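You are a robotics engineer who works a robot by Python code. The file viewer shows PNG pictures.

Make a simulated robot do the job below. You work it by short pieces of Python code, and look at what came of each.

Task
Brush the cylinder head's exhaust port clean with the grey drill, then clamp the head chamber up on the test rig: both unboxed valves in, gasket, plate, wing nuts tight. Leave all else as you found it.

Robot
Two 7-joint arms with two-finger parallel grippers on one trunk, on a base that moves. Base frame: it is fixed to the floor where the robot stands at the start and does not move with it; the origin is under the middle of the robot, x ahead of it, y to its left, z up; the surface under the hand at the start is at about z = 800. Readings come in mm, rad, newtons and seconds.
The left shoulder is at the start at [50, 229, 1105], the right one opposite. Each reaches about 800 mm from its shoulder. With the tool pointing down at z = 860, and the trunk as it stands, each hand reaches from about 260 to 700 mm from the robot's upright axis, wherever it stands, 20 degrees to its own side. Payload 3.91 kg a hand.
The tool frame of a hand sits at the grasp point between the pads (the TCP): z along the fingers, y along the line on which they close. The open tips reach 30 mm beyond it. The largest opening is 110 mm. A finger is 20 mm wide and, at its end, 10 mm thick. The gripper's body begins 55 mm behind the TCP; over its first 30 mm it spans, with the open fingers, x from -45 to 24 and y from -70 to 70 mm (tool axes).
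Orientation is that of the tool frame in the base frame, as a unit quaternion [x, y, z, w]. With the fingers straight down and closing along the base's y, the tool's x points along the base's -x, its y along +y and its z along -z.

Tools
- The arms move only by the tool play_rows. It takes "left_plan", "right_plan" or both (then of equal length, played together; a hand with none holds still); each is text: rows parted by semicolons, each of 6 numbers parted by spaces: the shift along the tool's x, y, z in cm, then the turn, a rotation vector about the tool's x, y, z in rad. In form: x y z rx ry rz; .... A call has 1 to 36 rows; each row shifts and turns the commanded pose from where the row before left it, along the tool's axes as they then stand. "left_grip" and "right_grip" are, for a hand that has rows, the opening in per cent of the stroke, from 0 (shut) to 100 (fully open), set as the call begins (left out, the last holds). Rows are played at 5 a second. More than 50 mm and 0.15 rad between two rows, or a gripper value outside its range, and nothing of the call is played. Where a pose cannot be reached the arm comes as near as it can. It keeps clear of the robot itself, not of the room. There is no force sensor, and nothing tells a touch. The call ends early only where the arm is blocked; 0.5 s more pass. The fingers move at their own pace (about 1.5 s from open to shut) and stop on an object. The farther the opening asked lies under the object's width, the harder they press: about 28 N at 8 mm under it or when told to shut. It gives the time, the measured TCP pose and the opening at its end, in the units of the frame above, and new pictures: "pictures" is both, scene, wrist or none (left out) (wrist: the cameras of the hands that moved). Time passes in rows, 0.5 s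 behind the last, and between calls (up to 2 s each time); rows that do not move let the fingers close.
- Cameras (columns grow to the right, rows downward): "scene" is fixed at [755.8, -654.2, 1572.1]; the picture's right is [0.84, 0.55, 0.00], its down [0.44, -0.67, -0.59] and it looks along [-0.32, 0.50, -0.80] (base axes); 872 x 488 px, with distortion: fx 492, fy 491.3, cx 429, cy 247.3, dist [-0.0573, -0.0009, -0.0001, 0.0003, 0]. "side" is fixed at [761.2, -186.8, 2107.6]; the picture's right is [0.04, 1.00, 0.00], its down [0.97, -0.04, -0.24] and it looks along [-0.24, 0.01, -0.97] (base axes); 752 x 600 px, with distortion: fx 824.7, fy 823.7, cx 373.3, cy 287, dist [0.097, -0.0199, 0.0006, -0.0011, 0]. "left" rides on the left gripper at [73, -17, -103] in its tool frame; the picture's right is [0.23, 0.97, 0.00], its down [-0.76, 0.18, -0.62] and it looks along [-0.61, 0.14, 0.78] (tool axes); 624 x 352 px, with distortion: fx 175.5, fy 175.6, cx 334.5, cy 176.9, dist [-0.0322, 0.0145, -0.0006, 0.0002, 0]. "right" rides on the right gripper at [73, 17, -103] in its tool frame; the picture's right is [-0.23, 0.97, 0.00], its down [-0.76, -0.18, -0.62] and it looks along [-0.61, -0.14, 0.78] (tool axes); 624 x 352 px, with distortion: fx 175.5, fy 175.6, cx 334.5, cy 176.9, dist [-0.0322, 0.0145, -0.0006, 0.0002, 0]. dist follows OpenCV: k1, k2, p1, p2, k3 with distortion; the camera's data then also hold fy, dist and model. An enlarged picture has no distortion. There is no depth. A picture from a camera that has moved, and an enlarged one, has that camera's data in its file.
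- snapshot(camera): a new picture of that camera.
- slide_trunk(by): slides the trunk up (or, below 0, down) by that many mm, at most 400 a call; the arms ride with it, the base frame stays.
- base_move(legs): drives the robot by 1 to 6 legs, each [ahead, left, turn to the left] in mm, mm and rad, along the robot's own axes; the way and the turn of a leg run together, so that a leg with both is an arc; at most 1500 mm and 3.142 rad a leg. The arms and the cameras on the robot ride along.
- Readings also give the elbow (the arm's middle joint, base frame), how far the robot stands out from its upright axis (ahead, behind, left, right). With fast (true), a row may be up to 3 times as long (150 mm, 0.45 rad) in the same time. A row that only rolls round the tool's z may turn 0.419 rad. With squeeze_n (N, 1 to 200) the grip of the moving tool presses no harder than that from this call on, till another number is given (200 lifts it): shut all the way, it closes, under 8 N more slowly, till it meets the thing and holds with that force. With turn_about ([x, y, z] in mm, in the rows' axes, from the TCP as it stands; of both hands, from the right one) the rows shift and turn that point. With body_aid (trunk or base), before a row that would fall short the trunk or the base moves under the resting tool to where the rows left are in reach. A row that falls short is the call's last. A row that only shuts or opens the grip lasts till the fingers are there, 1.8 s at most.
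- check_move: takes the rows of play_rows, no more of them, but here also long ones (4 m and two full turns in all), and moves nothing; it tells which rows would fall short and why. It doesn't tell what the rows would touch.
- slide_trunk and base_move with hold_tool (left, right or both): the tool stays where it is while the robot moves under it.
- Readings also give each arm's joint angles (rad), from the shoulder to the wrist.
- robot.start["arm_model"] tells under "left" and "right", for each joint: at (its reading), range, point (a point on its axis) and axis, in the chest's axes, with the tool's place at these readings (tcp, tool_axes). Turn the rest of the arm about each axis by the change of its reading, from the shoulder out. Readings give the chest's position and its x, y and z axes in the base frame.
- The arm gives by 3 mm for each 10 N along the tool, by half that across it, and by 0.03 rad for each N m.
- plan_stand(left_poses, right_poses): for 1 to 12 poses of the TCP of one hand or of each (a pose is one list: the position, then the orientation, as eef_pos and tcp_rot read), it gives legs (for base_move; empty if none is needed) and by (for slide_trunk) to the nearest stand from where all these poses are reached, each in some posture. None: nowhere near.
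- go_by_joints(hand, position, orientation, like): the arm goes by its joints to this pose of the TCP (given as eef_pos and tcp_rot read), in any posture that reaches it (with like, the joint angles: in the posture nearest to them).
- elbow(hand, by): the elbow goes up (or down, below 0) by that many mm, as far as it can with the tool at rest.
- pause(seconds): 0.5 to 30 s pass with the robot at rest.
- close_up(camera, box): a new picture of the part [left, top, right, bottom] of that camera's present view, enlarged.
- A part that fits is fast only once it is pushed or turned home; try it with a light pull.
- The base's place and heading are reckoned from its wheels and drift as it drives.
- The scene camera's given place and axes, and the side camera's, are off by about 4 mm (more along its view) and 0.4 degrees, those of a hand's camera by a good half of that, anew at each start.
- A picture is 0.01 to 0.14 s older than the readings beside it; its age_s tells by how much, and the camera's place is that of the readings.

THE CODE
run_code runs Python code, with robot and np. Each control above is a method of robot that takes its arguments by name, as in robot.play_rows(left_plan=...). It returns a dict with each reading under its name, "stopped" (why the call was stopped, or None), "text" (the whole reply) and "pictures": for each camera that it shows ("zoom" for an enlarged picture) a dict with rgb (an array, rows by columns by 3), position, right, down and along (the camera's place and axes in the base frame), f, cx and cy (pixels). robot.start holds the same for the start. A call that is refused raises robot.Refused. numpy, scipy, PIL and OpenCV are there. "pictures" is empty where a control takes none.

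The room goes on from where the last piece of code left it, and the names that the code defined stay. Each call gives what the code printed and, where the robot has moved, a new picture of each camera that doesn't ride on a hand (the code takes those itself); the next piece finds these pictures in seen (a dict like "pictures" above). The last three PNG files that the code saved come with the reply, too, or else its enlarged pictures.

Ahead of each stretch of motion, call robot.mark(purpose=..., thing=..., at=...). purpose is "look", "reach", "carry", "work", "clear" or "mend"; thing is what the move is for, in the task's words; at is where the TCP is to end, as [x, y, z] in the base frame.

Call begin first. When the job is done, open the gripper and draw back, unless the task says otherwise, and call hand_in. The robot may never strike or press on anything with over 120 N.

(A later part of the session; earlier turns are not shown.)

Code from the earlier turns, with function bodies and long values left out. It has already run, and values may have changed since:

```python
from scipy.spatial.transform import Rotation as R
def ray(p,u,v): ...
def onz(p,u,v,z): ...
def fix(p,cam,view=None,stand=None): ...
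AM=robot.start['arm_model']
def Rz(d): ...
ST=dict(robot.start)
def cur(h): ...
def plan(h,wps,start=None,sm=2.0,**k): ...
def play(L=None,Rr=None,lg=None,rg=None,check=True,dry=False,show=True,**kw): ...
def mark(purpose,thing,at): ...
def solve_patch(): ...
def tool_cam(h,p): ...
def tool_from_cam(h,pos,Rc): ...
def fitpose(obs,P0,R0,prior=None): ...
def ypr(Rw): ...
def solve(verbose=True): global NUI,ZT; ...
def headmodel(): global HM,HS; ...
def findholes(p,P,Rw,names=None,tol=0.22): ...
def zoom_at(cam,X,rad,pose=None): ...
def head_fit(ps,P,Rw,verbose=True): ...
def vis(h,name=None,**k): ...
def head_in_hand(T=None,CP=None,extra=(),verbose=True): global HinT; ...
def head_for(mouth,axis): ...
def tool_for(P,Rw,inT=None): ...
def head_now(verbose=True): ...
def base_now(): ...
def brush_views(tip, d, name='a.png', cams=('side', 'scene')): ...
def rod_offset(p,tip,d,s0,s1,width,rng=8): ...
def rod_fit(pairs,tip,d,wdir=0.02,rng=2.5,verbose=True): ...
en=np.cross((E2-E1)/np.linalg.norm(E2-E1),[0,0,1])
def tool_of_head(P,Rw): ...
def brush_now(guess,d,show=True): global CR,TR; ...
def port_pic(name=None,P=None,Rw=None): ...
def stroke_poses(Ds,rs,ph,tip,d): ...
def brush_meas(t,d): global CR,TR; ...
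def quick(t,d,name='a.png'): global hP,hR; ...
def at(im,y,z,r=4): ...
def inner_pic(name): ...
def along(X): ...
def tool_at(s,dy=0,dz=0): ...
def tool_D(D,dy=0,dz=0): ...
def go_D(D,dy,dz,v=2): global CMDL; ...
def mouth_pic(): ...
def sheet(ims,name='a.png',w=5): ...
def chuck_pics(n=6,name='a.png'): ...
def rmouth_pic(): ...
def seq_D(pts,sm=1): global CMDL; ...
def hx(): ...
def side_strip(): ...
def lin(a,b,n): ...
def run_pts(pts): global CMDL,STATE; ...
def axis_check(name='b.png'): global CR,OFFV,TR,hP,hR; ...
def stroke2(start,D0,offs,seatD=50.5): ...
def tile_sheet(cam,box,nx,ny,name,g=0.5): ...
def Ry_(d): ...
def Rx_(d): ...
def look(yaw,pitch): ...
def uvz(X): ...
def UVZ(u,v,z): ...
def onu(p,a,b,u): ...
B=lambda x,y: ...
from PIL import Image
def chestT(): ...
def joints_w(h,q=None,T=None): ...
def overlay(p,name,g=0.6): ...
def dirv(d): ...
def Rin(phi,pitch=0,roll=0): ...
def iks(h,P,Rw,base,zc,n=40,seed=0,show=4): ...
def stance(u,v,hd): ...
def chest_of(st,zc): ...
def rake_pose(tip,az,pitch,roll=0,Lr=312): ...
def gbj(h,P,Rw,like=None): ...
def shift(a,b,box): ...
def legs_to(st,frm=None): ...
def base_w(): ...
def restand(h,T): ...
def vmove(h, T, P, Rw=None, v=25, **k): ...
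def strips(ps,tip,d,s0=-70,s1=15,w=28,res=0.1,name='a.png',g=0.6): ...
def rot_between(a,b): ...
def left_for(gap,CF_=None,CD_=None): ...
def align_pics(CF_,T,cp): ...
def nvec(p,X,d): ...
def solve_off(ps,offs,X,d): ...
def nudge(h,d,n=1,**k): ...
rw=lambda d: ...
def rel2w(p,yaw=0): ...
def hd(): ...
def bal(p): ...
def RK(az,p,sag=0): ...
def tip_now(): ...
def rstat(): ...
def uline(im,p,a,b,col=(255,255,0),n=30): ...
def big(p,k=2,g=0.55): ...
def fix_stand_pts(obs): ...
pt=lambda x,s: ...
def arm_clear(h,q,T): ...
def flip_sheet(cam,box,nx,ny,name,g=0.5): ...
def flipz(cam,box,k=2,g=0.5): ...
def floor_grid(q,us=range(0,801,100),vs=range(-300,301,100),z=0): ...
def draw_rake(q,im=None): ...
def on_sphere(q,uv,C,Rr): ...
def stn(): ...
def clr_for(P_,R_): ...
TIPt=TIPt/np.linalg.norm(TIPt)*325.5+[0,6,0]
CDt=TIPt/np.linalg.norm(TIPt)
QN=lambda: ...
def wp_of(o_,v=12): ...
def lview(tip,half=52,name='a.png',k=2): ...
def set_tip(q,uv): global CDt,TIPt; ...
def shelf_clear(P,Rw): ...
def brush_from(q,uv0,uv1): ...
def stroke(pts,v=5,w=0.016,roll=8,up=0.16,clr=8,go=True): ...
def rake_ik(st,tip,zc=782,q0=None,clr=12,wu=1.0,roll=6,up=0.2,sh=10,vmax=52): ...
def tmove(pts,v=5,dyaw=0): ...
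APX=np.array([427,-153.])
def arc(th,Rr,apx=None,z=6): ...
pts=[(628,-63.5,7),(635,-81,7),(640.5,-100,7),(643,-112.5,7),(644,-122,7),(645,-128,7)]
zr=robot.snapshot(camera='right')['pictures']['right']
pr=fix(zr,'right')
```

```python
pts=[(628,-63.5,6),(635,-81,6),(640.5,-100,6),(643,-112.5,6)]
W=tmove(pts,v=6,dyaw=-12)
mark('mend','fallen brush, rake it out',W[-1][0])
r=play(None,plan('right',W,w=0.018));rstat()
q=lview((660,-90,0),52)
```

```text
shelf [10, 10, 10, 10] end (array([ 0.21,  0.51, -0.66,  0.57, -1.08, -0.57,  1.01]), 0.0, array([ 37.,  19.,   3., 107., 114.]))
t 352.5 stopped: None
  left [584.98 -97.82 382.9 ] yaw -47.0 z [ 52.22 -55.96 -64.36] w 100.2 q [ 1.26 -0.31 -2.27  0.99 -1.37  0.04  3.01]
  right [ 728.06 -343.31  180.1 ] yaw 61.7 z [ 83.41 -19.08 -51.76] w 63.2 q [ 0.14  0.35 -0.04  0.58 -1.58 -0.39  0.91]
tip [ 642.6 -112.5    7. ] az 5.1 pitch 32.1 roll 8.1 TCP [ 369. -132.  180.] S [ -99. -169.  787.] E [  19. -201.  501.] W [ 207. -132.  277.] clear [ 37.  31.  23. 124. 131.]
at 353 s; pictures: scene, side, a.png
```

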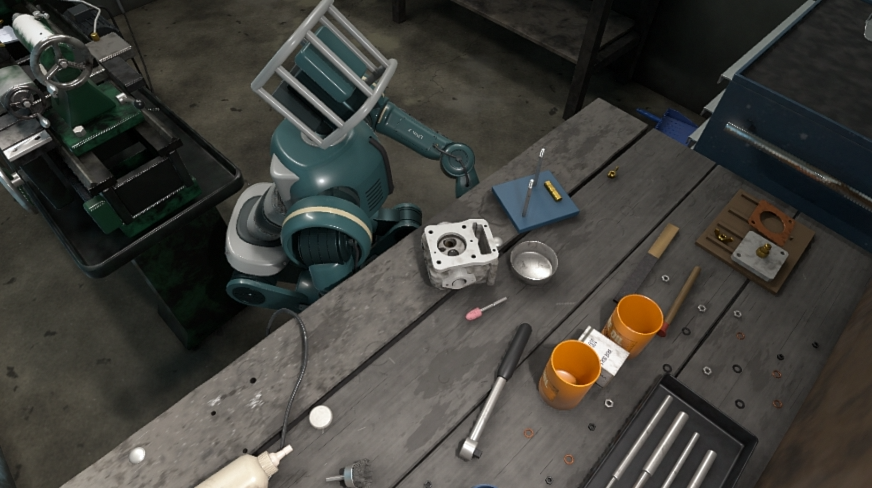

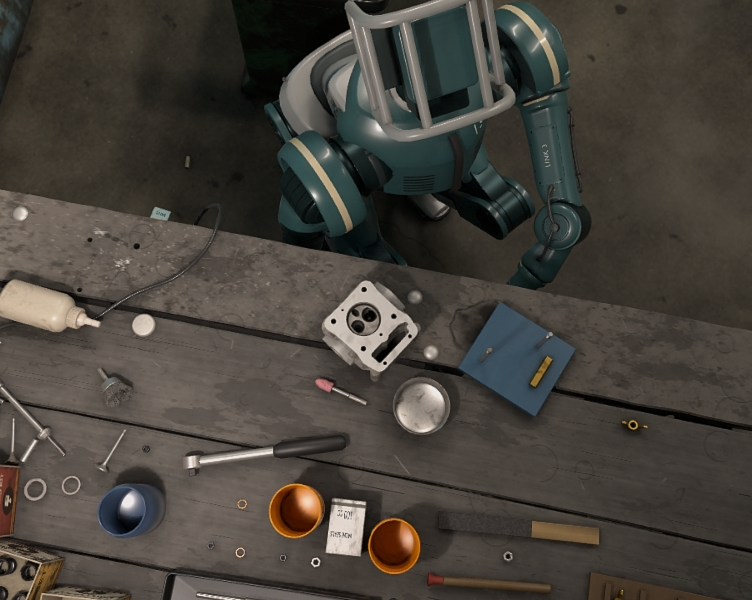

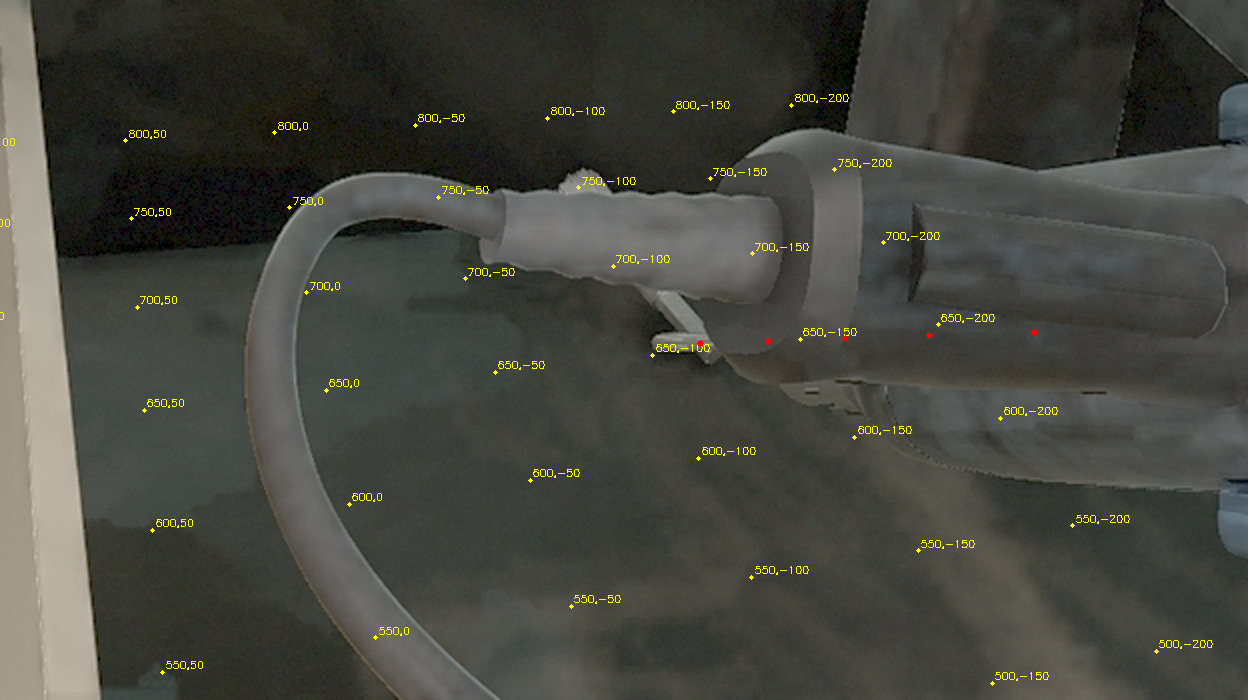

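```python
q=lview((665,-108,0),30)
Image.fromarray(q['rgb']).save('b.png')
```

```text
at 353 s; pictures: a.png, b.png
```

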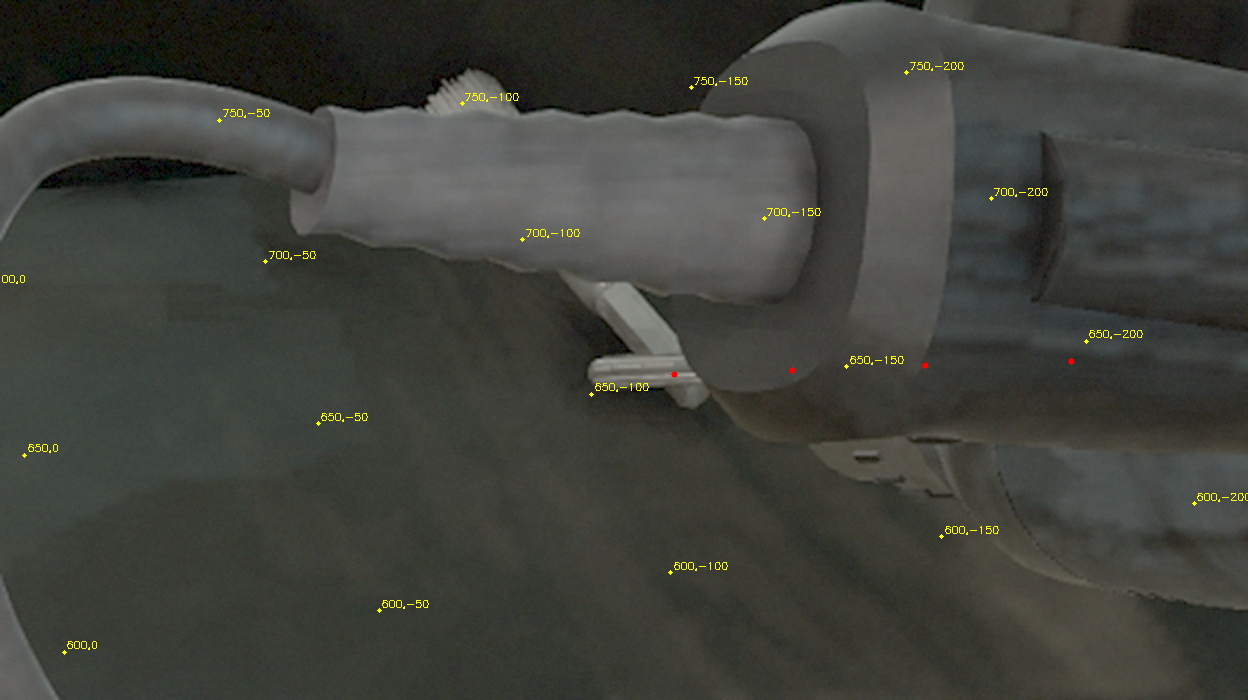

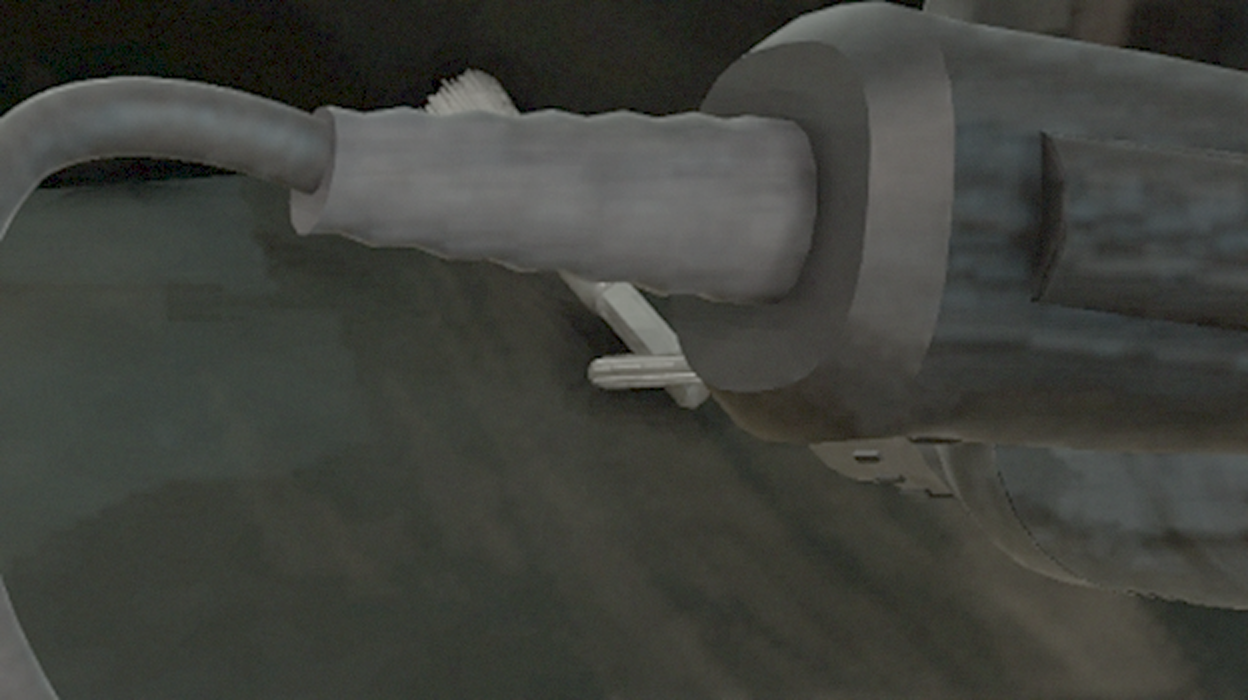

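```python
old=(TIPt.copy(),CDt.copy())
set_tip(q,(595,373))
a=uvz(onz(q,693,396,7));b=uvz(onz(q,612,297,7.8));c=uvz(onz(q,472,72,20));print(a,b,c,np.degrees(np.arctan2(*(b-a)[[1,0]])),np.degrees(np.arctan2(*(c-a)[[1,0]])),np.linalg.norm((c-a)[:2]))
rstat();print(uvz(q['position']))
for z in(3,6,9,12,15):print(z,uvz(onz(q,595,373,z)),np.linalg.norm(onz(q,595,373,z)-cur('right')[0]))
```

```text
tip [642.32 -97.06   9.06] in tool [-33.82   9.95 322.08]
[ 635.85 -113.97    7.  ] [ 666.38 -107.32    7.8 ] [726.3  -93.05  20.  ] 12.28017567761472 13.018714911162913 92.83635752238393
tip [642.3 -97.1   9.1] az 8.3 pitch 31.7 roll 8.1 TCP [ 369. -132.  180.] S [ -99. -169.  787.] E [  19. -201.  501.] W [ 207. -132.  277.] clear [ 37.  31.  23. 124. 131.]
[ 63.07 130.64 393.74]
3 [ 651.44 -100.65    3.  ] 334.53456248700616
6 [646.93 -98.87   6.  ] 329.31248935761846
9 [642.41 -97.1    9.  ] 324.1067377134078
12 [637.89 -95.32  12.  ] 318.9181068100731
15 [633.37 -93.54  15.  ] 313.7474460568432
at 353 s; pictures: none, as the robot has not moved
```

```python
pts=[(644,-104,6),(645,-116,6),(646,-130,6)]
W=tmove(pts,v=5,dyaw=-6);print(uvz(W[-1][0]))
mark('mend','fallen brush, rake it out',W[-1][0])
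r=play(None,plan('right',W,w=0.016));rstat()
q=lview((665,-118,0),30)
```

```text
shelf [8, 8, 8] end (array([ 0.22,  0.44, -0.49,  0.53, -1.1 , -0.58,  0.93]), 0.0, array([ 37.,  21.,   8., 112., 119.]))
[ 370.9  -136.33  177.04]
t 354.5 stopped: None
  left [584.98 -97.92 382.9 ] yaw -47.0 z [ 52.22 -55.96 -64.36] w 100.2 q [ 1.26 -0.31 -2.27  0.99 -1.37  0.04  3.01]
  right [ 729.57 -346.81  176.7 ] yaw 56.0 z [ 80.92 -27.51 -51.92] w 63.2 q [ 0.2   0.32  0.    0.51 -1.53 -0.45  0.87]
tip [ 646.4 -128.3    5.1] az 2.4 pitch 31.8 roll 8.1 TCP [ 372. -135.  177.] S [ -99. -169.  787.] E [  25. -184.  502.] W [ 210. -119.  275.] clear [ 37.  29.  21. 123. 130.]
at 355 s; pictures: scene, side, a.png
```

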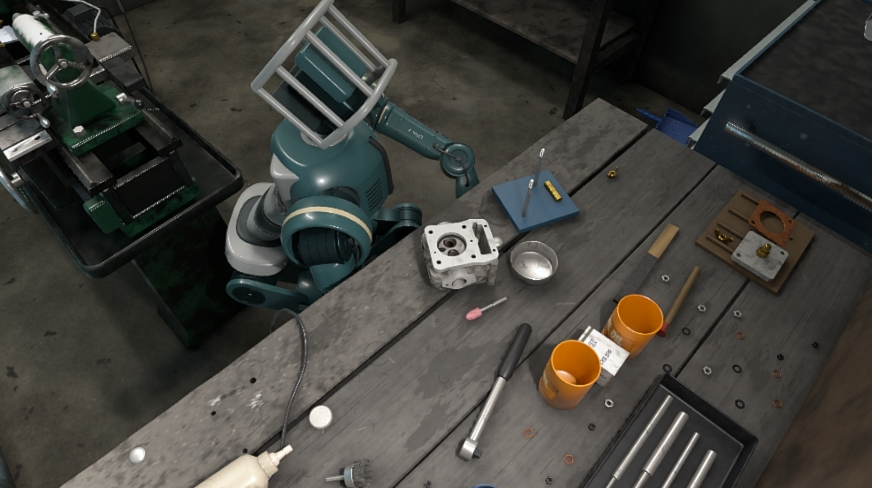

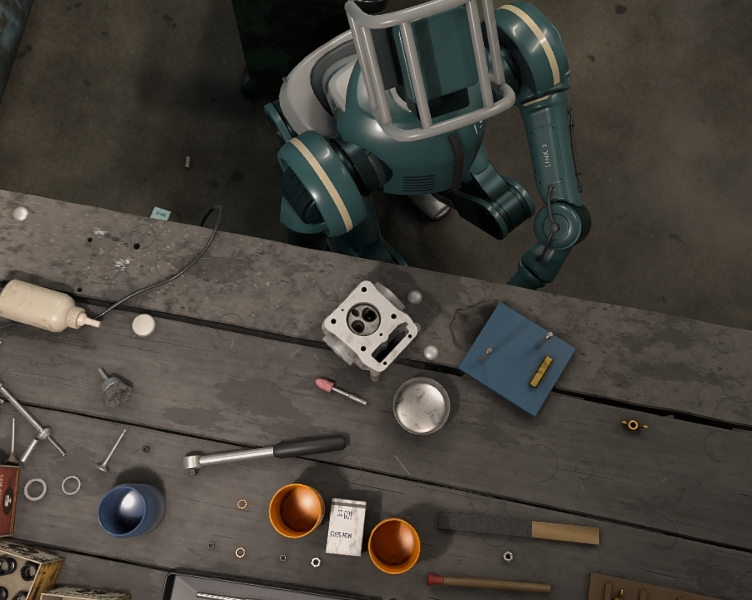

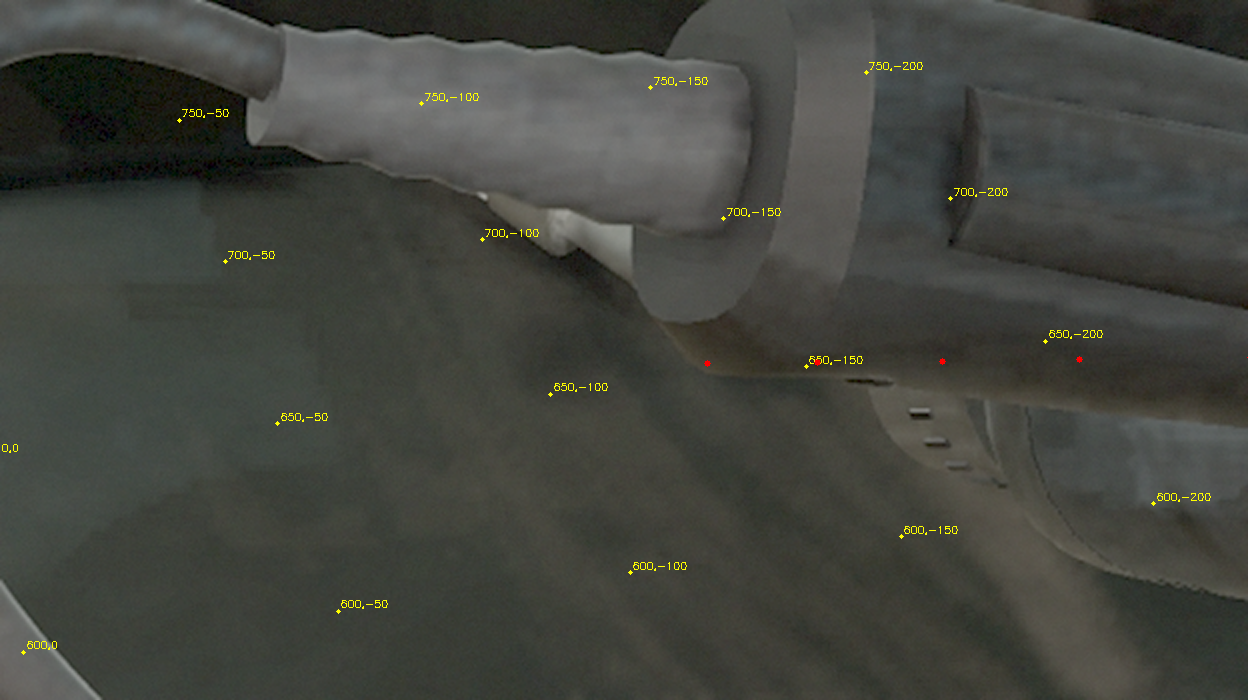

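```python
q=lview((680,-112,0),18)
Image.fromarray(q['rgb']).save('b.png')
```

```text
at 355 s; pictures: a.png, b.png
```

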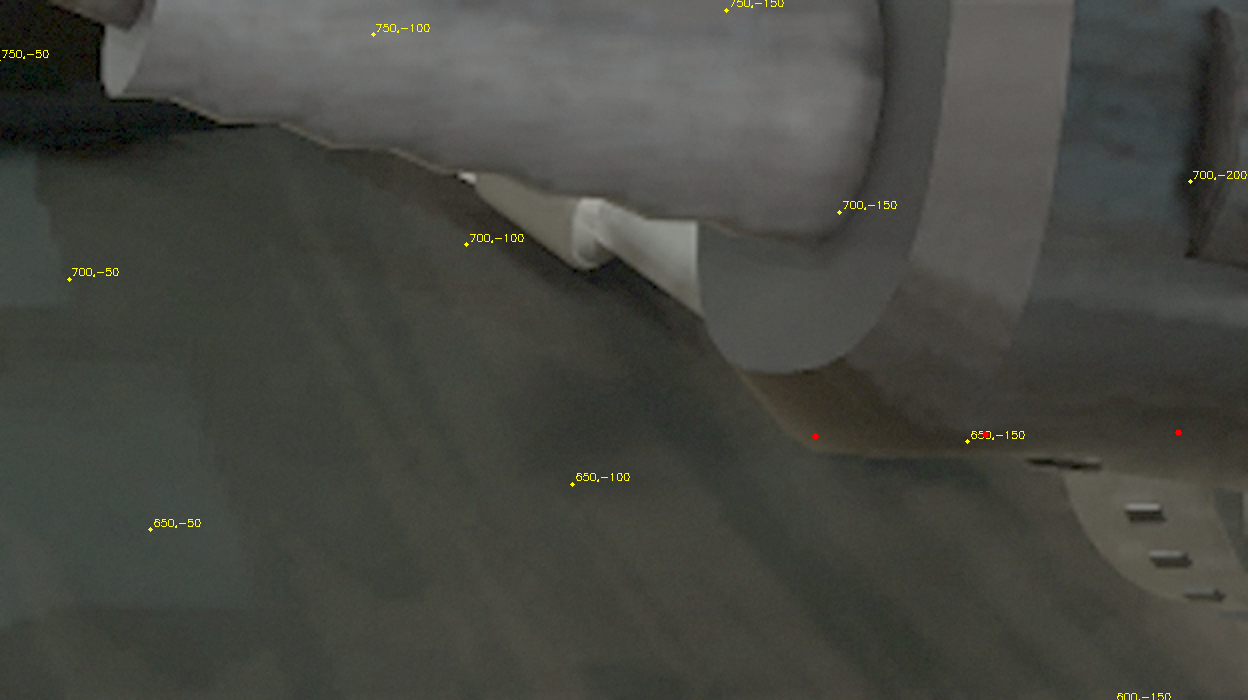

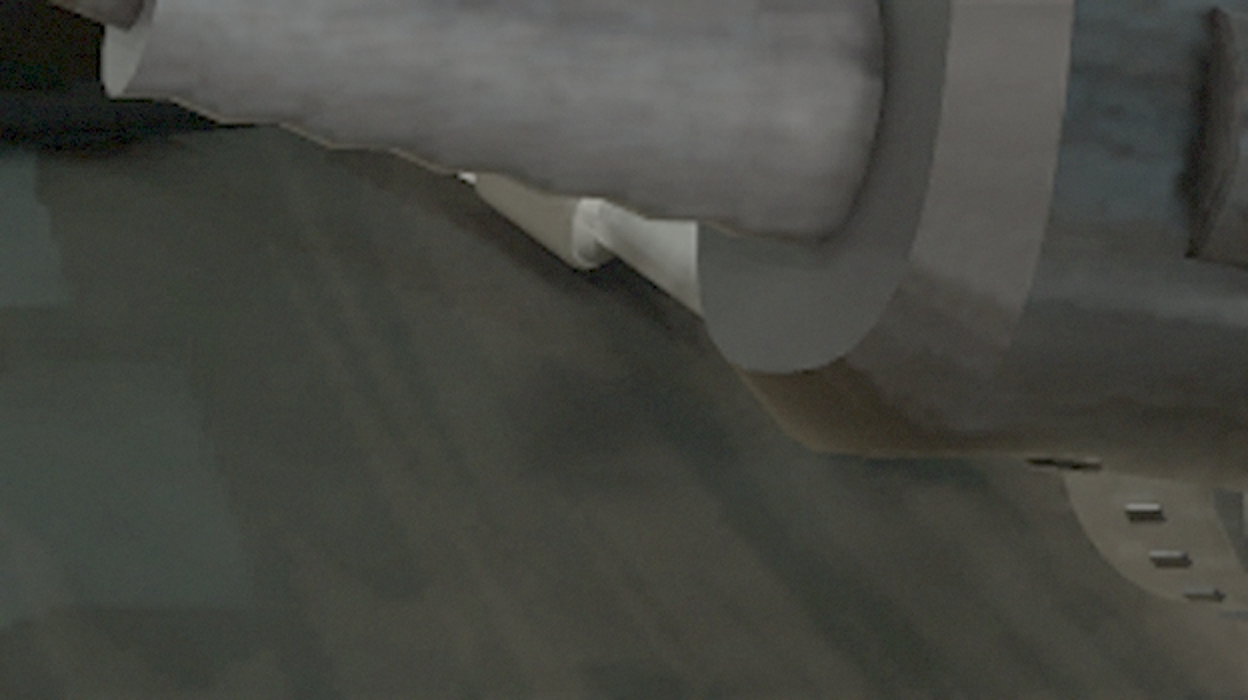

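```python
for (p0,p1,z) in [((612,252),(702,318),6),((477,186),(578,265),4.5)]:
    a=uvz(onz(q,*p1,z));b=uvz(onz(q,*p0,z));print(a,b,np.degrees(np.arctan2(*(b-a)[[1,0]])))
```

```text
[ 670.56 -121.26    6.  ] [ 685.97 -114.14    6.  ] 24.792660305126436
[ 686.27 -110.06    4.5 ] [ 705.18 -102.      4.5 ] 23.080084739225377
at 355 s; pictures: none, as the robot has not moved
```

```python
APX=np.array([447.,-224.])
qa=lview((665,-108,0),30)
def Rfrom(yaw,z):
    z=np.array(z,float);z/=np.linalg.norm(z);y=np.array([-np.sin(np.radians(yaw)),np.cos(np.radians(yaw)),0]);y[2]=-(y[:2]@z[:2])/z[2];y/=np.linalg.norm(y);return np.c_[np.cross(y,z),y,z]
P1,R1=np.array([728.06,-343.31,180.1]),Rfrom(61.7,[83.41,-19.08,-51.76])
P2,R2=cur('right');print(np.abs(R2-Rfrom(56.0,[80.92,-27.51,-51.92])).max())
def on_tool_y(q,uv,P,Rw,y):
    o,d=ray(q,*uv);ot=Rw.T@(o-P);dt=Rw.T@d;return ot+dt*(y-ot[1])/dt[1]
for f1,f2,y in [((300,228),(259+41,142),10),((1045,133),(970+41,88),10),((1033,300),(950+41,243),10),((867,457),(920+41,412),10)]:
    for yy in(y-10,y,y+10):
        a=on_tool_y(qa,f1,P1,R1,yy);b=on_tool_y(qa,f2,P2,R2,yy);print(a.round(1),b.round(1),np.degrees(np.arctan2(b[0],b[2])-np.arctan2(a[0],a[2])).round(2))
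```

```text
0.0001886481747105373
[-164.3    0.    27.9] [-171.    -0.     7.9] -7.0
[-240.5   10.  -278.9] [-200.6   10.  -188.2] 6.06
[-316.7   20.  -585.7] [-230.2   20.  -384.2] 2.53
[-179.5    0.  -187.1] [-152.7    0.  -162.4] -0.56
[-244.    10.  -329.2] [-191.2   10.  -276.2] -1.87
[-308.6   20.  -471.2] [-229.6   20.  -390.1] -2.74
[-56.8  -0.   83. ] [-92.4   0.   16.7] -45.38
[-215.4   10.  -266. ] [-160.    10.  -183.6] 2.07
[-373.9   20.  -615. ] [-227.5   20.  -383.9] -0.64
[ -747.7     0.  -1555.8] [ 458.3    0.  1666.4] 169.71
[-376.9   10.  -649.2] [124.9  10.  669.7] 160.43
[ -6.1  20.  257.3] [-208.5   20.  -327. ] -146.11
at 355 s; pictures: a.png
```

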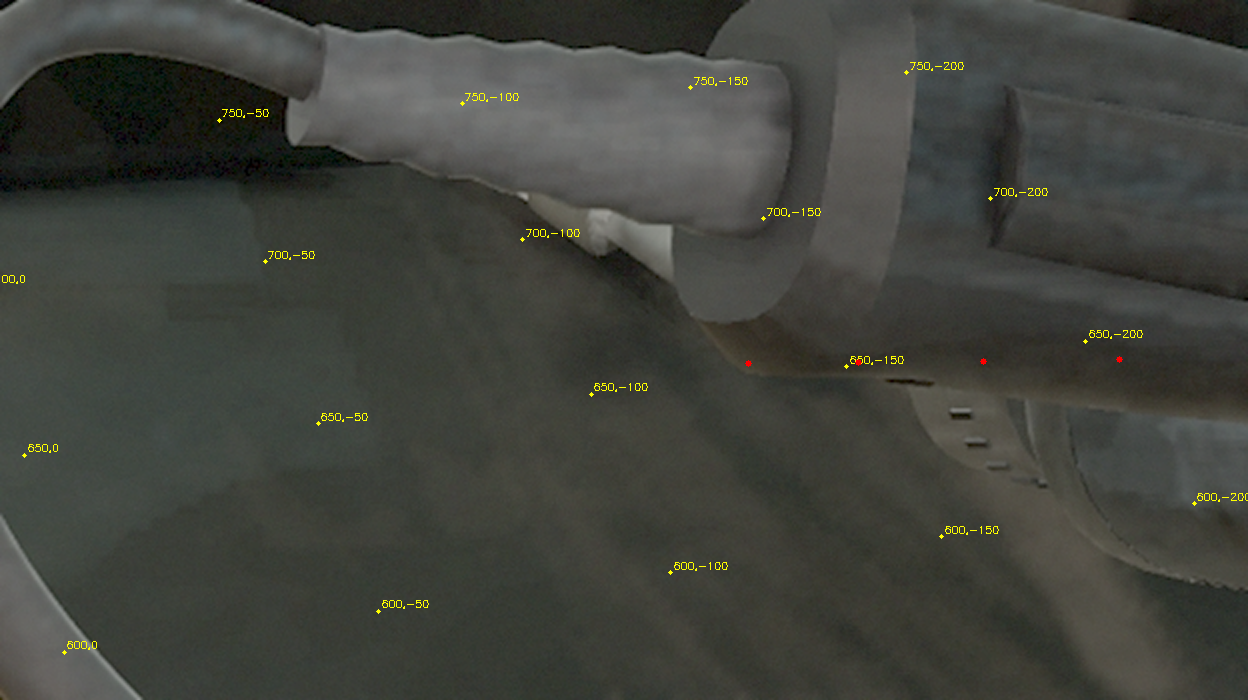

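```python
P,Rw=cur('right')
def wp(tip,dyaw,v,dp=0,R0=None):
    R0=cur('right')[1] if R0 is None else R0
    d=R0@CDt;axp=np.cross([0,0,1],d);axp/=np.linalg.norm(axp)
    Rn=Rz(dyaw)@R.from_rotvec(axp*np.radians(dp)).as_matrix()@R0
    return (UVZ(*tip)-Rn@TIPt,Rn,v)
W=[wp((646,-127,19),0.5,6),wp((649,-152,19),-4.5,7),wp((649,-152,6),-4.5,6)]
for w_ in W:print(uvz(w_[0]).round(),round(shelf_clear(*w_[:2])),clr_for(*w_[:2]))
W2=[wp(arc(th,222,z=6),dy,12,dp) for th,dy,dp in[(23,-3,0),(30,2,0),(37,7,0),(44,11,0)]]
for w_ in W2:print(uvz(w_[0]).round(),round(shelf_clear(*w_[:2])),clr_for(*w_[:2]))
```

```text
[ 371. -136.  191.] 13 (array([ 0.13,  0.45, -0.31,  0.69, -1.08, -0.56,  0.74]), 0.0, array([ 37.,  26.,  16., 116., 123.]))
[ 375. -137.  191.] 7 (array([ 0.19,  0.45, -0.42,  0.64, -0.95, -0.65,  0.76]), 0.0, array([ 37.,  23.,  10., 112., 119.]))
[ 375. -137.  178.] 8 (array([ 0.27,  0.43, -0.55,  0.47, -1.  , -0.63,  0.92]), 0.0, array([ 37.,  19.,   4., 110., 117.]))
[ 377. -130.  178.] 9 (array([ 0.28,  0.41, -0.5 ,  0.45, -1.07, -0.6 ,  0.93]), 0.0, array([ 37.,  20.,   5., 111., 118.]))
[ 365. -129.  178.] 9 (array([ 0.18,  0.44, -0.45,  0.59, -1.13, -0.57,  0.89]), 0.0, array([ 37.,  23.,  12., 114., 121.]))
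[ 352. -131.  178.] 9 (array([ 0.12,  0.5 , -0.53,  0.68, -1.13, -0.57,  0.93]), 0.0, array([ 37.,  24.,  12., 111., 118.]))
[ 338. -129.  178.] 9 (array([ 0.06,  0.53, -0.54,  0.76, -1.17, -0.56,  0.95]), 0.0, array([ 37.,  25.,  14., 110., 117.]))
at 355 s; pictures: none, as the robot has not moved
```

```python
W=[wp((646,-127,19),0.5,6),wp((648,-156,19),-5.5,7),wp((648,-156,6),-5.5,6)]+W2
mark('mend','fallen brush, rake it out',W[-1][0])
r=play(None,plan('right',W,w=0.045,sm=1.0));rstat()
q=lview((600,-40,0),60)
```

```text
t 358.1 stopped: None
  left [584.98 -97.72 382.8 ] yaw -47.0 z [ 52.22 -55.96 -64.36] w 100.2 q [ 1.26 -0.31 -2.27  0.99 -1.37  0.04  3.01]
  right [ 698.53 -335.72  176.  ] yaw 66.7 z [ 84.74 -11.9  -51.74] w 62.7 q [ 0.01  0.36 -0.06  0.75 -1.56 -0.38  0.88]
tip [607.9 -73.1   5. ] az 13.2 pitch 31.7 roll 8.0 TCP [ 339. -131.  176.] S [ -99. -169.  787.] E [  -7. -230.  496.] W [ 177. -144.  275.] clear [ 37.  36.  35. 130. 137.]
at 358 s; pictures: scene, side, a.png
```

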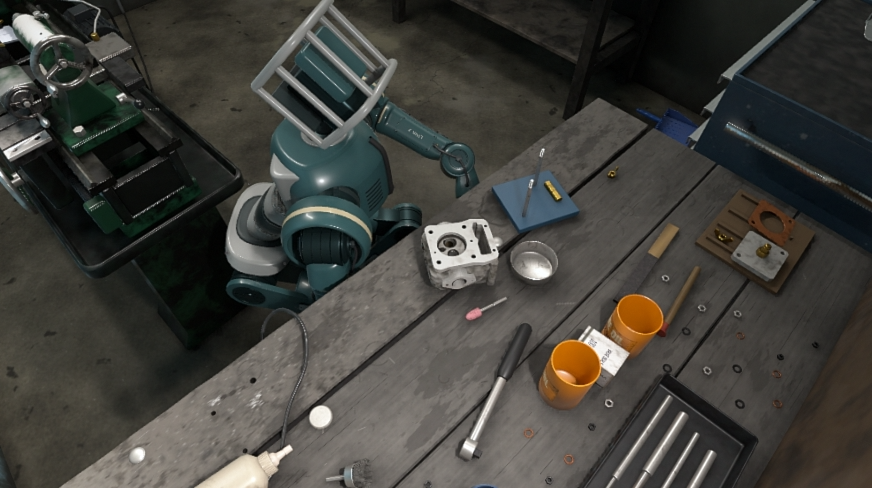

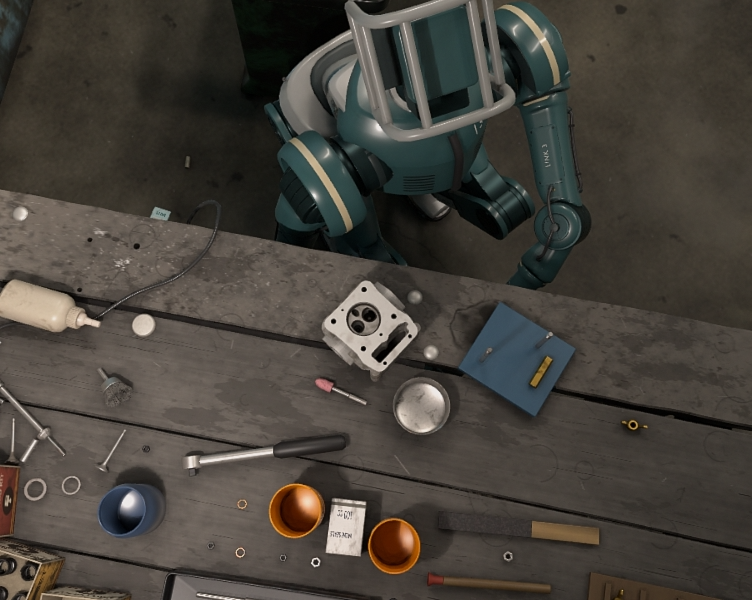

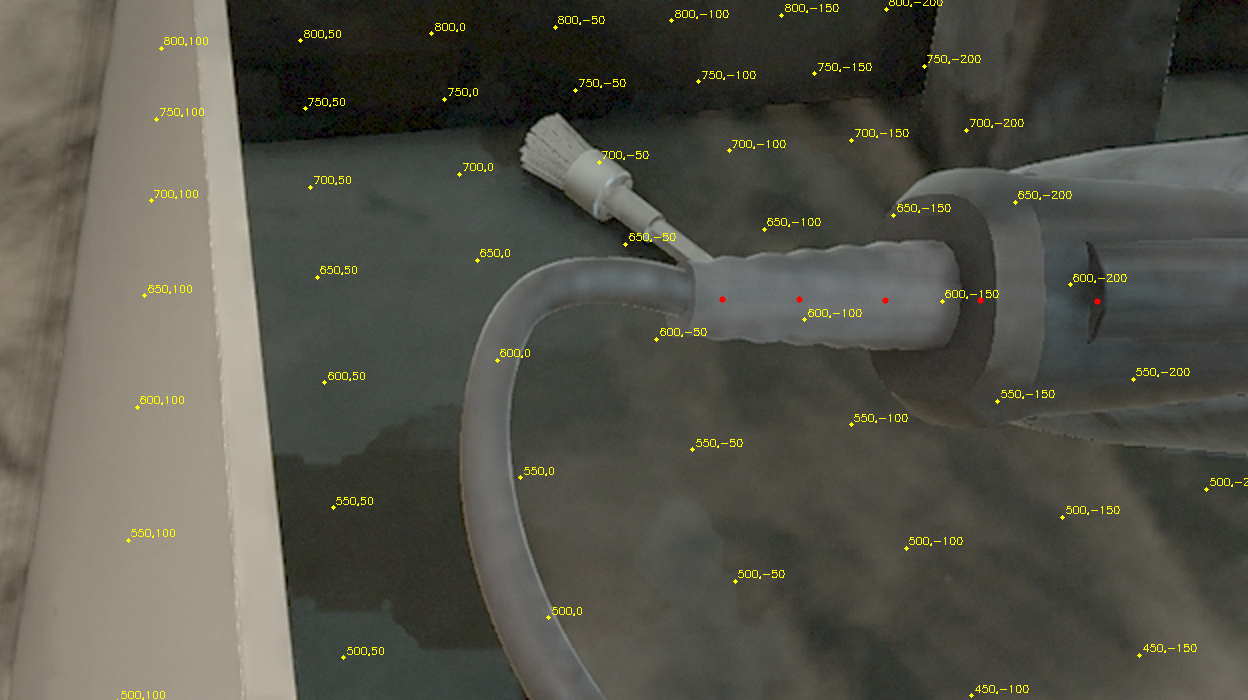

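```python
q=lview((650,-60,0),30)
Image.fromarray(q['rgb']).save('b.png')
zr=robot.snapshot(camera='right')['pictures']['right']
pr2=fix(zr,'right');Image.fromarray(np.vstack([big(pr,2,0.5)['rgb'][100:450],big(pr2,2,0.5)['rgb'][100:450]])).save('c.png')
```

```text
at 359 s; pictures: a.png, b.png, c.png
```

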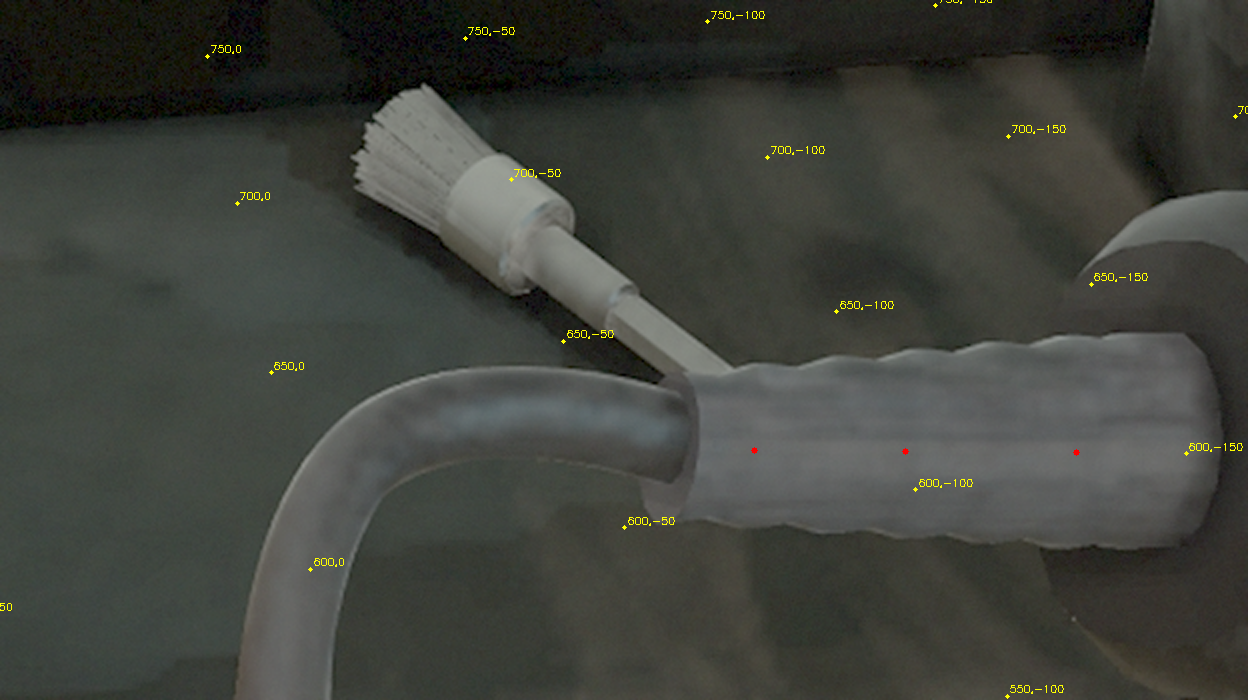

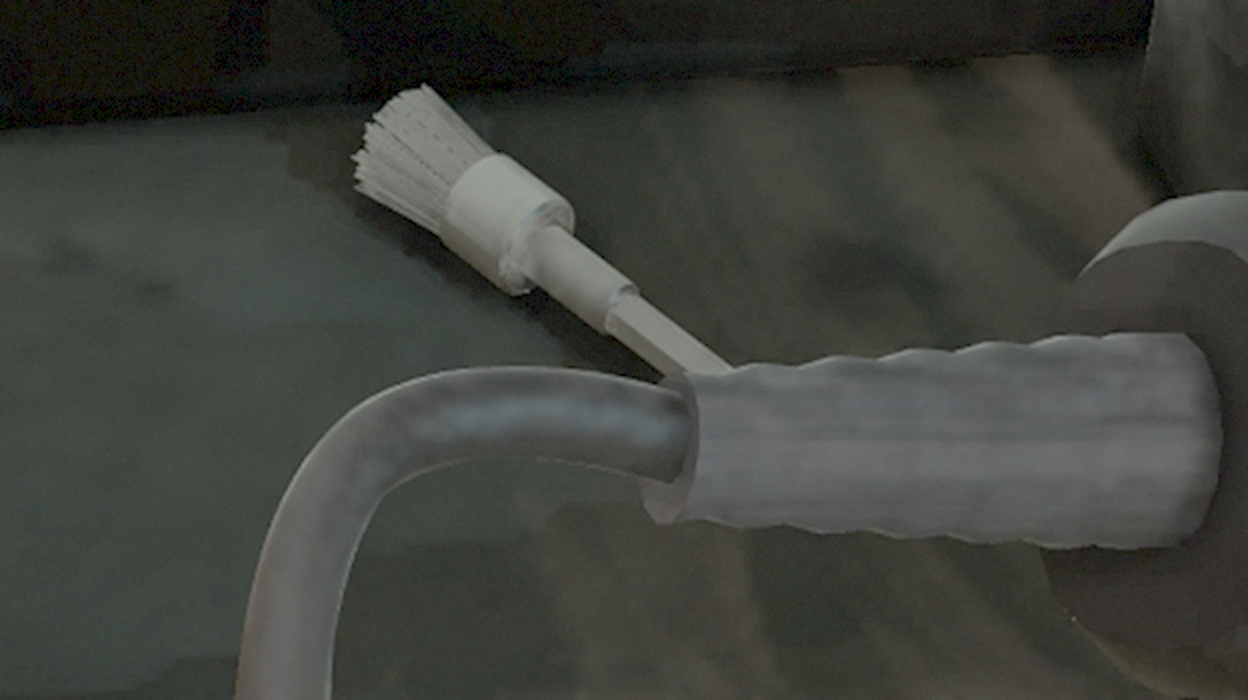

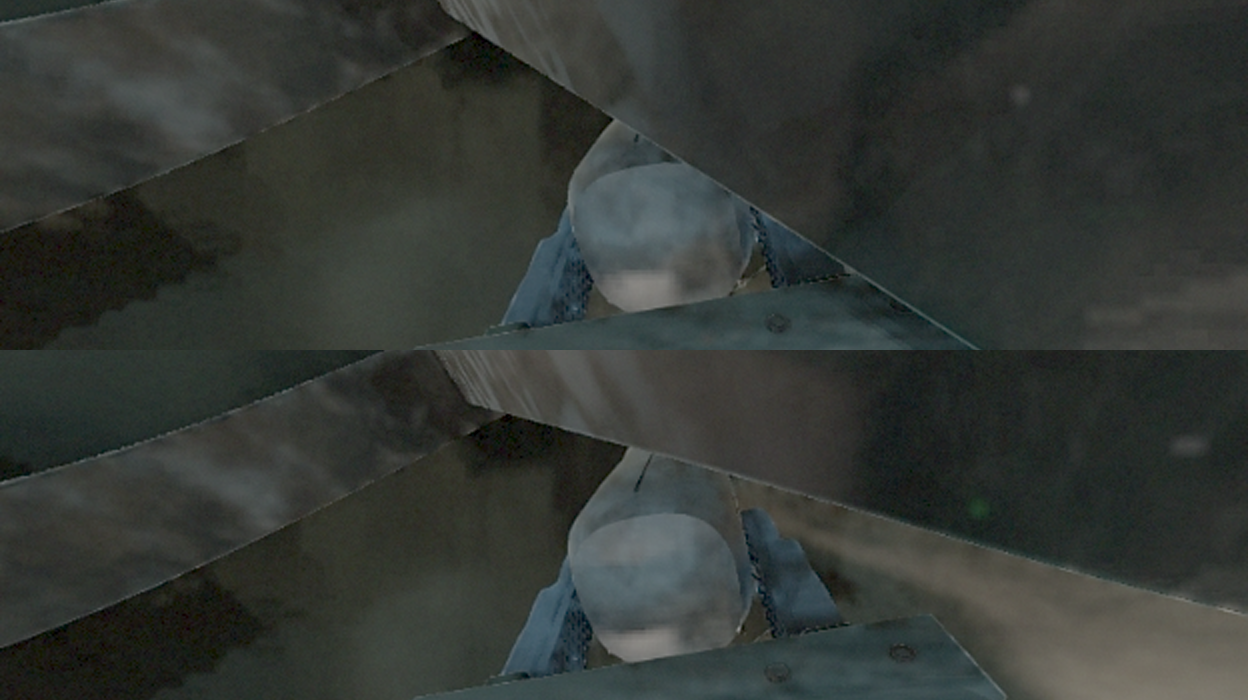

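```python
def brush_line(q,uv_hex,uv_tip,s_hex=30,zh=7.8):
    a=uvz(onz(q,*uv_hex,zh));b=uvz(onz(q,*uv_tip,10));d=(b-a)[:2];L=np.linalg.norm(d);d/=L
    th=np.degrees(np.arctan2(d[1],d[0]));e=a[:2]-s_hex*d
    print('hex/neck',a.round(1),'tip',b.round(1),'L %.1f th %.1f'%(L,th),'end',e.round(1),'apex',(e-210*d).round());return e,d
e,d=brush_line(q,(622,310),(390,138))
print(uvz(onz(q,712,378,7.2)),uvz(onz(q,540,247,8.5)))
```

```text
hex/neck [645.1 -58.1   7.8] tip [700.2 -26.   10. ] L 63.8 th 30.3 end [619.2 -73.3] apex [ 438. -179.]
[624.74 -69.5    7.2 ] [664.65 -47.32   8.5 ]
at 359 s; pictures: none, as the robot has not moved
```

```python
def bp(s,off,z=5): return (*(e+s*d+off*np.array([d[1],-d[0]])),z)
print(uvz(cur('left')[0]),uvz(q['position']))
for s in(55,62,70,75):
    for dy,dp in((0,0),(2,0),(2,-2),(2,-4)):
        w_=wp(bp(s,17),dy,6,dp);print(s,dy,dp,np.round(bp(s,17)),uvz(w_[0]).round(),round(shelf_clear(*w_[:2])),clr_for(*w_[:2]))
print(AM['right']['range'])
```

```text
[175.01  75.27 382.8 ] [ 63.14 130.76 393.74]
55 0 0 [675. -60.   5.] [ 406. -118.  176.] 7 (array([ 0.42,  0.39, -0.53,  0.13, -1.82, -0.41,  1.53]), 6.6, array([ 37.,  13.,  -8., 100., 107.]))
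55 2 0 [675. -60.   5.] [ 409. -128.  176.] 7 (array([ 0.41,  0.41, -0.46,  0.13, -2.01, -0.39,  1.64]), 7.4, array([ 37.,  13.,  -8., 100., 107.]))
55 2 -2 [675. -60.   5.] [ 403. -129.  166.] 0 (array([ 0.39,  0.4 , -0.5 ,  0.13, -1.98, -0.45,  1.66]), 15.0, array([ 37.,  14.,  -5., 103., 110.]))
55 2 -4 [675. -60.   5.] [ 398. -131.  156.] 0 (array([ 0.36,  0.39, -0.46,  0.13, -2.03, -0.49,  1.68]), 23.3, array([ 37.,  16.,  -1., 105., 112.]))
62 0 0 [681. -57.   5.] [ 412. -115.  176.] 7 (array([ 0.43,  0.39, -0.48,  0.13, -1.86, -0.39,  1.51]), 10.1, array([ 37.,  12.,  -9.,  99., 106.]))
62 2 0 [681. -57.   5.] [ 415. -124.  176.] 7 (array([ 0.42,  0.41, -0.4 ,  0.13, -2.07, -0.38,  1.63]), 10.9, array([ 37.,  12.,  -9.,  99., 106.]))
62 2 -2 [681. -57.   5.] [ 409. -126.  166.] 0 (array([ 0.4 ,  0.4 , -0.51,  0.13, -1.96, -0.44,  1.65]), 18.3, array([ 37.,  14.,  -6., 102., 109.]))
62 2 -4 [681. -57.   5.] [ 404. -127.  156.] 0 (array([ 0.38,  0.39, -0.46,  0.13, -2.02, -0.48,  1.67]), 26.5, array([ 37.,  15.,  -3., 104., 111.]))
70 0 0 [688. -53.   5.] [ 419. -111.  176.] 7 (array([ 0.44,  0.39, -0.47,  0.13, -1.84, -0.38,  1.5 ]), 14.2, array([ 37.,  12., -11.,  98., 105.]))
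70 2 0 [688. -53.   5.] [ 421. -120.  176.] 7 (array([ 0.43,  0.41, -0.36,  0.13, -2.1 , -0.36,  1.62]), 14.9, array([ 37.,  12., -11.,  98., 105.]))
70 2 -2 [688. -53.   5.] [ 416. -122.  166.] 0 (array([ 0.41,  0.4 , -0.4 ,  0.13, -2.07, -0.42,  1.64]), 22.1, array([ 37.,  13.,  -7., 101., 108.]))
70 2 -4 [688. -53.   5.] [ 411. -123.  156.] 0 (array([ 0.39,  0.39, -0.48,  0.13, -1.99, -0.47,  1.65]), 30.1, array([ 37.,  15.,  -4., 103., 110.]))
75 0 0 [693. -50.   5.] [ 424. -108.  176.] 7 (array([ 0.45,  0.39, -0.45,  0.13, -1.86, -0.37,  1.48]), 16.7, array([ 37.,  11., -12.,  98., 105.]))
75 2 0 [693. -50.   5.] [ 426. -118.  176.] 7 (array([ 0.44,  0.41, -0.36,  0.13, -2.09, -0.36,  1.61]), 17.4, array([ 37.,  11., -12.,  98., 105.]))
75 2 -2 [693. -50.   5.] [ 420. -119.  166.] 0 (array([ 0.41,  0.4 , -0.38,  0.13, -2.09, -0.41,  1.63]), 24.5, array([ 37.,  13.,  -8., 100., 107.]))
75 2 -4 [693. -50.   5.] [ 415. -121.  156.] 0 (array([ 0.4 ,  0.39, -0.49,  0.13, -1.98, -0.46,  1.64]), 32.5, array([ 37.,  14.,  -5., 102., 109.]))
[[-1.15192, 2.96706], [-0.40143, 2.56563], [-2.56563, 2.56563], [0.03491, 2.51327], [-2.86234, 2.86234], [-2.00713, 2.00713], [-3.00197, 3.00197]]
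at 359 s; pictures: none, as the robot has not moved
```

```python
for s in(48,58,62,70):
    for dy,dp in((2,2),(2,4),(2,6),(2,8)):
        w_=wp(bp(s,16),dy,6,dp);print(s,dy,dp,np.round(bp(s,16)),uvz(w_[0]).round(),round(shelf_clear(*w_[:2])),clr_for(*w_[:2]))
    print(*rake_ik(stn(),bp(s,16),zc=ST['chest position'][2],roll=8,up=0.16,clr=5,sh=6))
```

```text
48 2 2 [669. -63.   5.] [ 408. -129.  186.] 21 (array([ 0.37,  0.52, -0.88,  0.33, -1.29, -0.4 ,  1.34]), 0.0, array([ 37.,  10., -14.,  98., 105.]))
48 2 4 [669. -63.   5.] [ 414. -127.  195.] 26 (array([ 0.31,  0.56, -0.66,  0.48, -1.16, -0.33,  1.01]), 0.0, array([ 37.,  11., -12.,  96., 103.]))
48 2 6 [669. -63.   5.] [ 421. -125.  204.] 31 (array([ 0.25,  0.53, -0.33,  0.56, -1.01, -0.25,  0.56]), 0.0, array([ 37.,  16.,  -5., 100., 107.]))
48 2 8 [669. -63.   5.] [ 428. -123.  213.] 35 (array([ 0.26,  0.59, -0.45,  0.62, -0.66, -0.28,  0.34]), 0.0, array([ 37.,  12., -12.,  94., 101.]))
[ 0.29  0.36  0.33  0.39 -2.83 -0.17  1.72] [668.8 -62.9   5. ] [37. 22.  6.] [  53. -179.  517.] [ 256. -157.  296.] [ 412. -134.  189.] 34.0 16 [369.  23. 231.]
58 2 2 [677. -58.   5.] [ 417. -124.  186.] 21 (array([ 0.44,  0.43, -0.51,  0.13, -1.93, -0.34,  1.6 ]), 2.0, array([ 37.,  10., -13.,  97., 104.]))
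58 2 4 [677. -58.   5.] [ 423. -122.  195.] 30 (array([ 0.39,  0.53, -0.8 ,  0.36, -1.22, -0.32,  1.18]), 0.0, array([ 37.,   8., -18.,  95., 102.]))
58 2 6 [677. -58.   5.] [ 429. -120.  204.] 35 (array([ 0.33,  0.53, -0.47,  0.47, -1.08, -0.24,  0.74]), 0.0, array([ 37.,  11., -13.,  96., 103.]))
58 2 8 [677. -58.   5.] [ 436. -118.  213.] 40 (array([ 0.32,  0.56, -0.45,  0.53, -0.72, -0.24,  0.37]), 0.0, array([ 37.,  10., -15.,  94., 101.]))
[ 0.38  0.27  0.62  0.35 -2.75 -0.17  1.35] [676.4 -58.    5.8] [37. 21.  5.] [  56. -146.  519.] [ 259. -117.  299.] [ 416. -108.  192.] 34.3 29 [386.  52. 234.]
62 2 2 [681. -56.   5.] [ 420. -122.  186.] 21 (array([ 0.44,  0.42, -0.44,  0.13, -2.  , -0.33,  1.6 ]), 4.0, array([ 37.,  10., -13.,  97., 104.]))
62 2 4 [681. -56.   5.] [ 426. -120.  195.] 32 (array([ 0.43,  0.51, -0.83,  0.28, -1.31, -0.31,  1.29]), 0.0, array([ 37.,   7., -19.,  95., 102.]))
62 2 6 [681. -56.   5.] [ 433. -118.  204.] 37 (array([ 0.38,  0.55, -0.63,  0.42, -1.06, -0.26,  0.86]), 0.0, array([ 37.,   8., -18.,  94., 101.]))
62 2 8 [681. -56.   5.] [ 440. -116.  213.] 42 (array([ 0.35,  0.55, -0.44,  0.49, -0.76, -0.22,  0.4 ]), 0.0, array([ 37.,  10., -16.,  94., 101.]))
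[ 0.39  0.26  0.68  0.36 -2.83 -0.15  1.37] [678.2 -56.2   7.2] [37. 21.  5.] [  56. -142.  520.] [ 262. -114.  301.] [ 418. -106.  194.] 34.5 31 [389.  55. 236.]
70 2 2 [688. -52.   5.] [ 427. -118.  186.] 21 (array([ 0.45,  0.42, -0.33,  0.13, -2.1 , -0.31,  1.59]), 8.2, array([ 37.,  10., -14.,  96., 103.]))
70 2 4 [688. -52.   5.] [ 433. -116.  195.] 34 (array([ 0.47,  0.43, -0.28,  0.13, -2.12, -0.25,  1.54]), 2.8, array([ 37.,   8., -18.,  94., 101.]))
70 2 6 [688. -52.   5.] [ 440. -114.  204.] 41 (array([ 0.47,  0.53, -0.88,  0.28, -1.12, -0.25,  1.13]), 0.0, array([ 37.,   4., -25.,  92.,  99.]))
70 2 8 [688. -52.   5.] [ 447. -112.  213.] 46 (array([ 0.41,  0.53, -0.49,  0.39, -0.88, -0.19,  0.54]), 0.0, array([ 37.,   7., -21.,  93., 100.]))
[ 0.41  0.25  0.71  0.37 -2.83 -0.14  1.33] [681.4 -52.8  10.2] [37. 21.  4.] [  57. -139.  520.] [ 265. -110.  305.] [ 421. -102.  197.] 34.6 35 [393.  59. 239.]
at 359 s; pictures: none, as the robot has not moved
```

```python
W=[wp((608,-80,14),-1,7),wp((625,-92,14),-2,7,1)]
for w_ in W:print(uvz(w_[0]).round(),round(shelf_clear(*w_[:2])),clr_for(*w_[:2]))
PL,RL=cur('left')
mark('mend','fallen brush, rake it out',W[-1][0])
r=play(plan('left',[(PL+[0,0,50]-20*en,RL,14)]),plan('right',W,w=0.03,sm=1.0));rstat()
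q=lview((640,-65,0),36)
```

```text
[ 338. -133.  185.] 16 (array([ 0.01,  0.51, -0.42,  0.83, -1.16, -0.55,  0.85]), 0.0, array([ 37.,  28.,  20., 112., 119.]))
[ 357. -140.  190.] 12 (array([ 0.03,  0.51, -0.36,  0.8 , -1.13, -0.49,  0.79]), 0.0, array([ 37.,  27.,  17., 111., 118.]))
t 360.4 stopped: None
  left [565.17 -93.49 430.7 ] yaw -46.8 z [ 52.38 -55.78 -64.39] w 100.2 q [ 1.58 -0.37 -2.48  1.27 -0.81 -0.17  2.82]
  right [ 712.38 -347.47  190.6 ] yaw 65.4 z [ 83.85 -14.51 -52.51] w 62.7 q [ 0.    0.34  0.08  0.8  -1.46 -0.32  0.68]
tip [624.1 -90.2  17. ] az 11.4 pitch 32.2 roll 7.9 TCP [ 355. -140.  191.] S [ -98. -170.  786.] E [ -10. -229.  494.] W [ 195. -149.  289.] clear [ 36.  37.  38. 133. 140.]
at 360 s; pictures: scene, side, a.png
```

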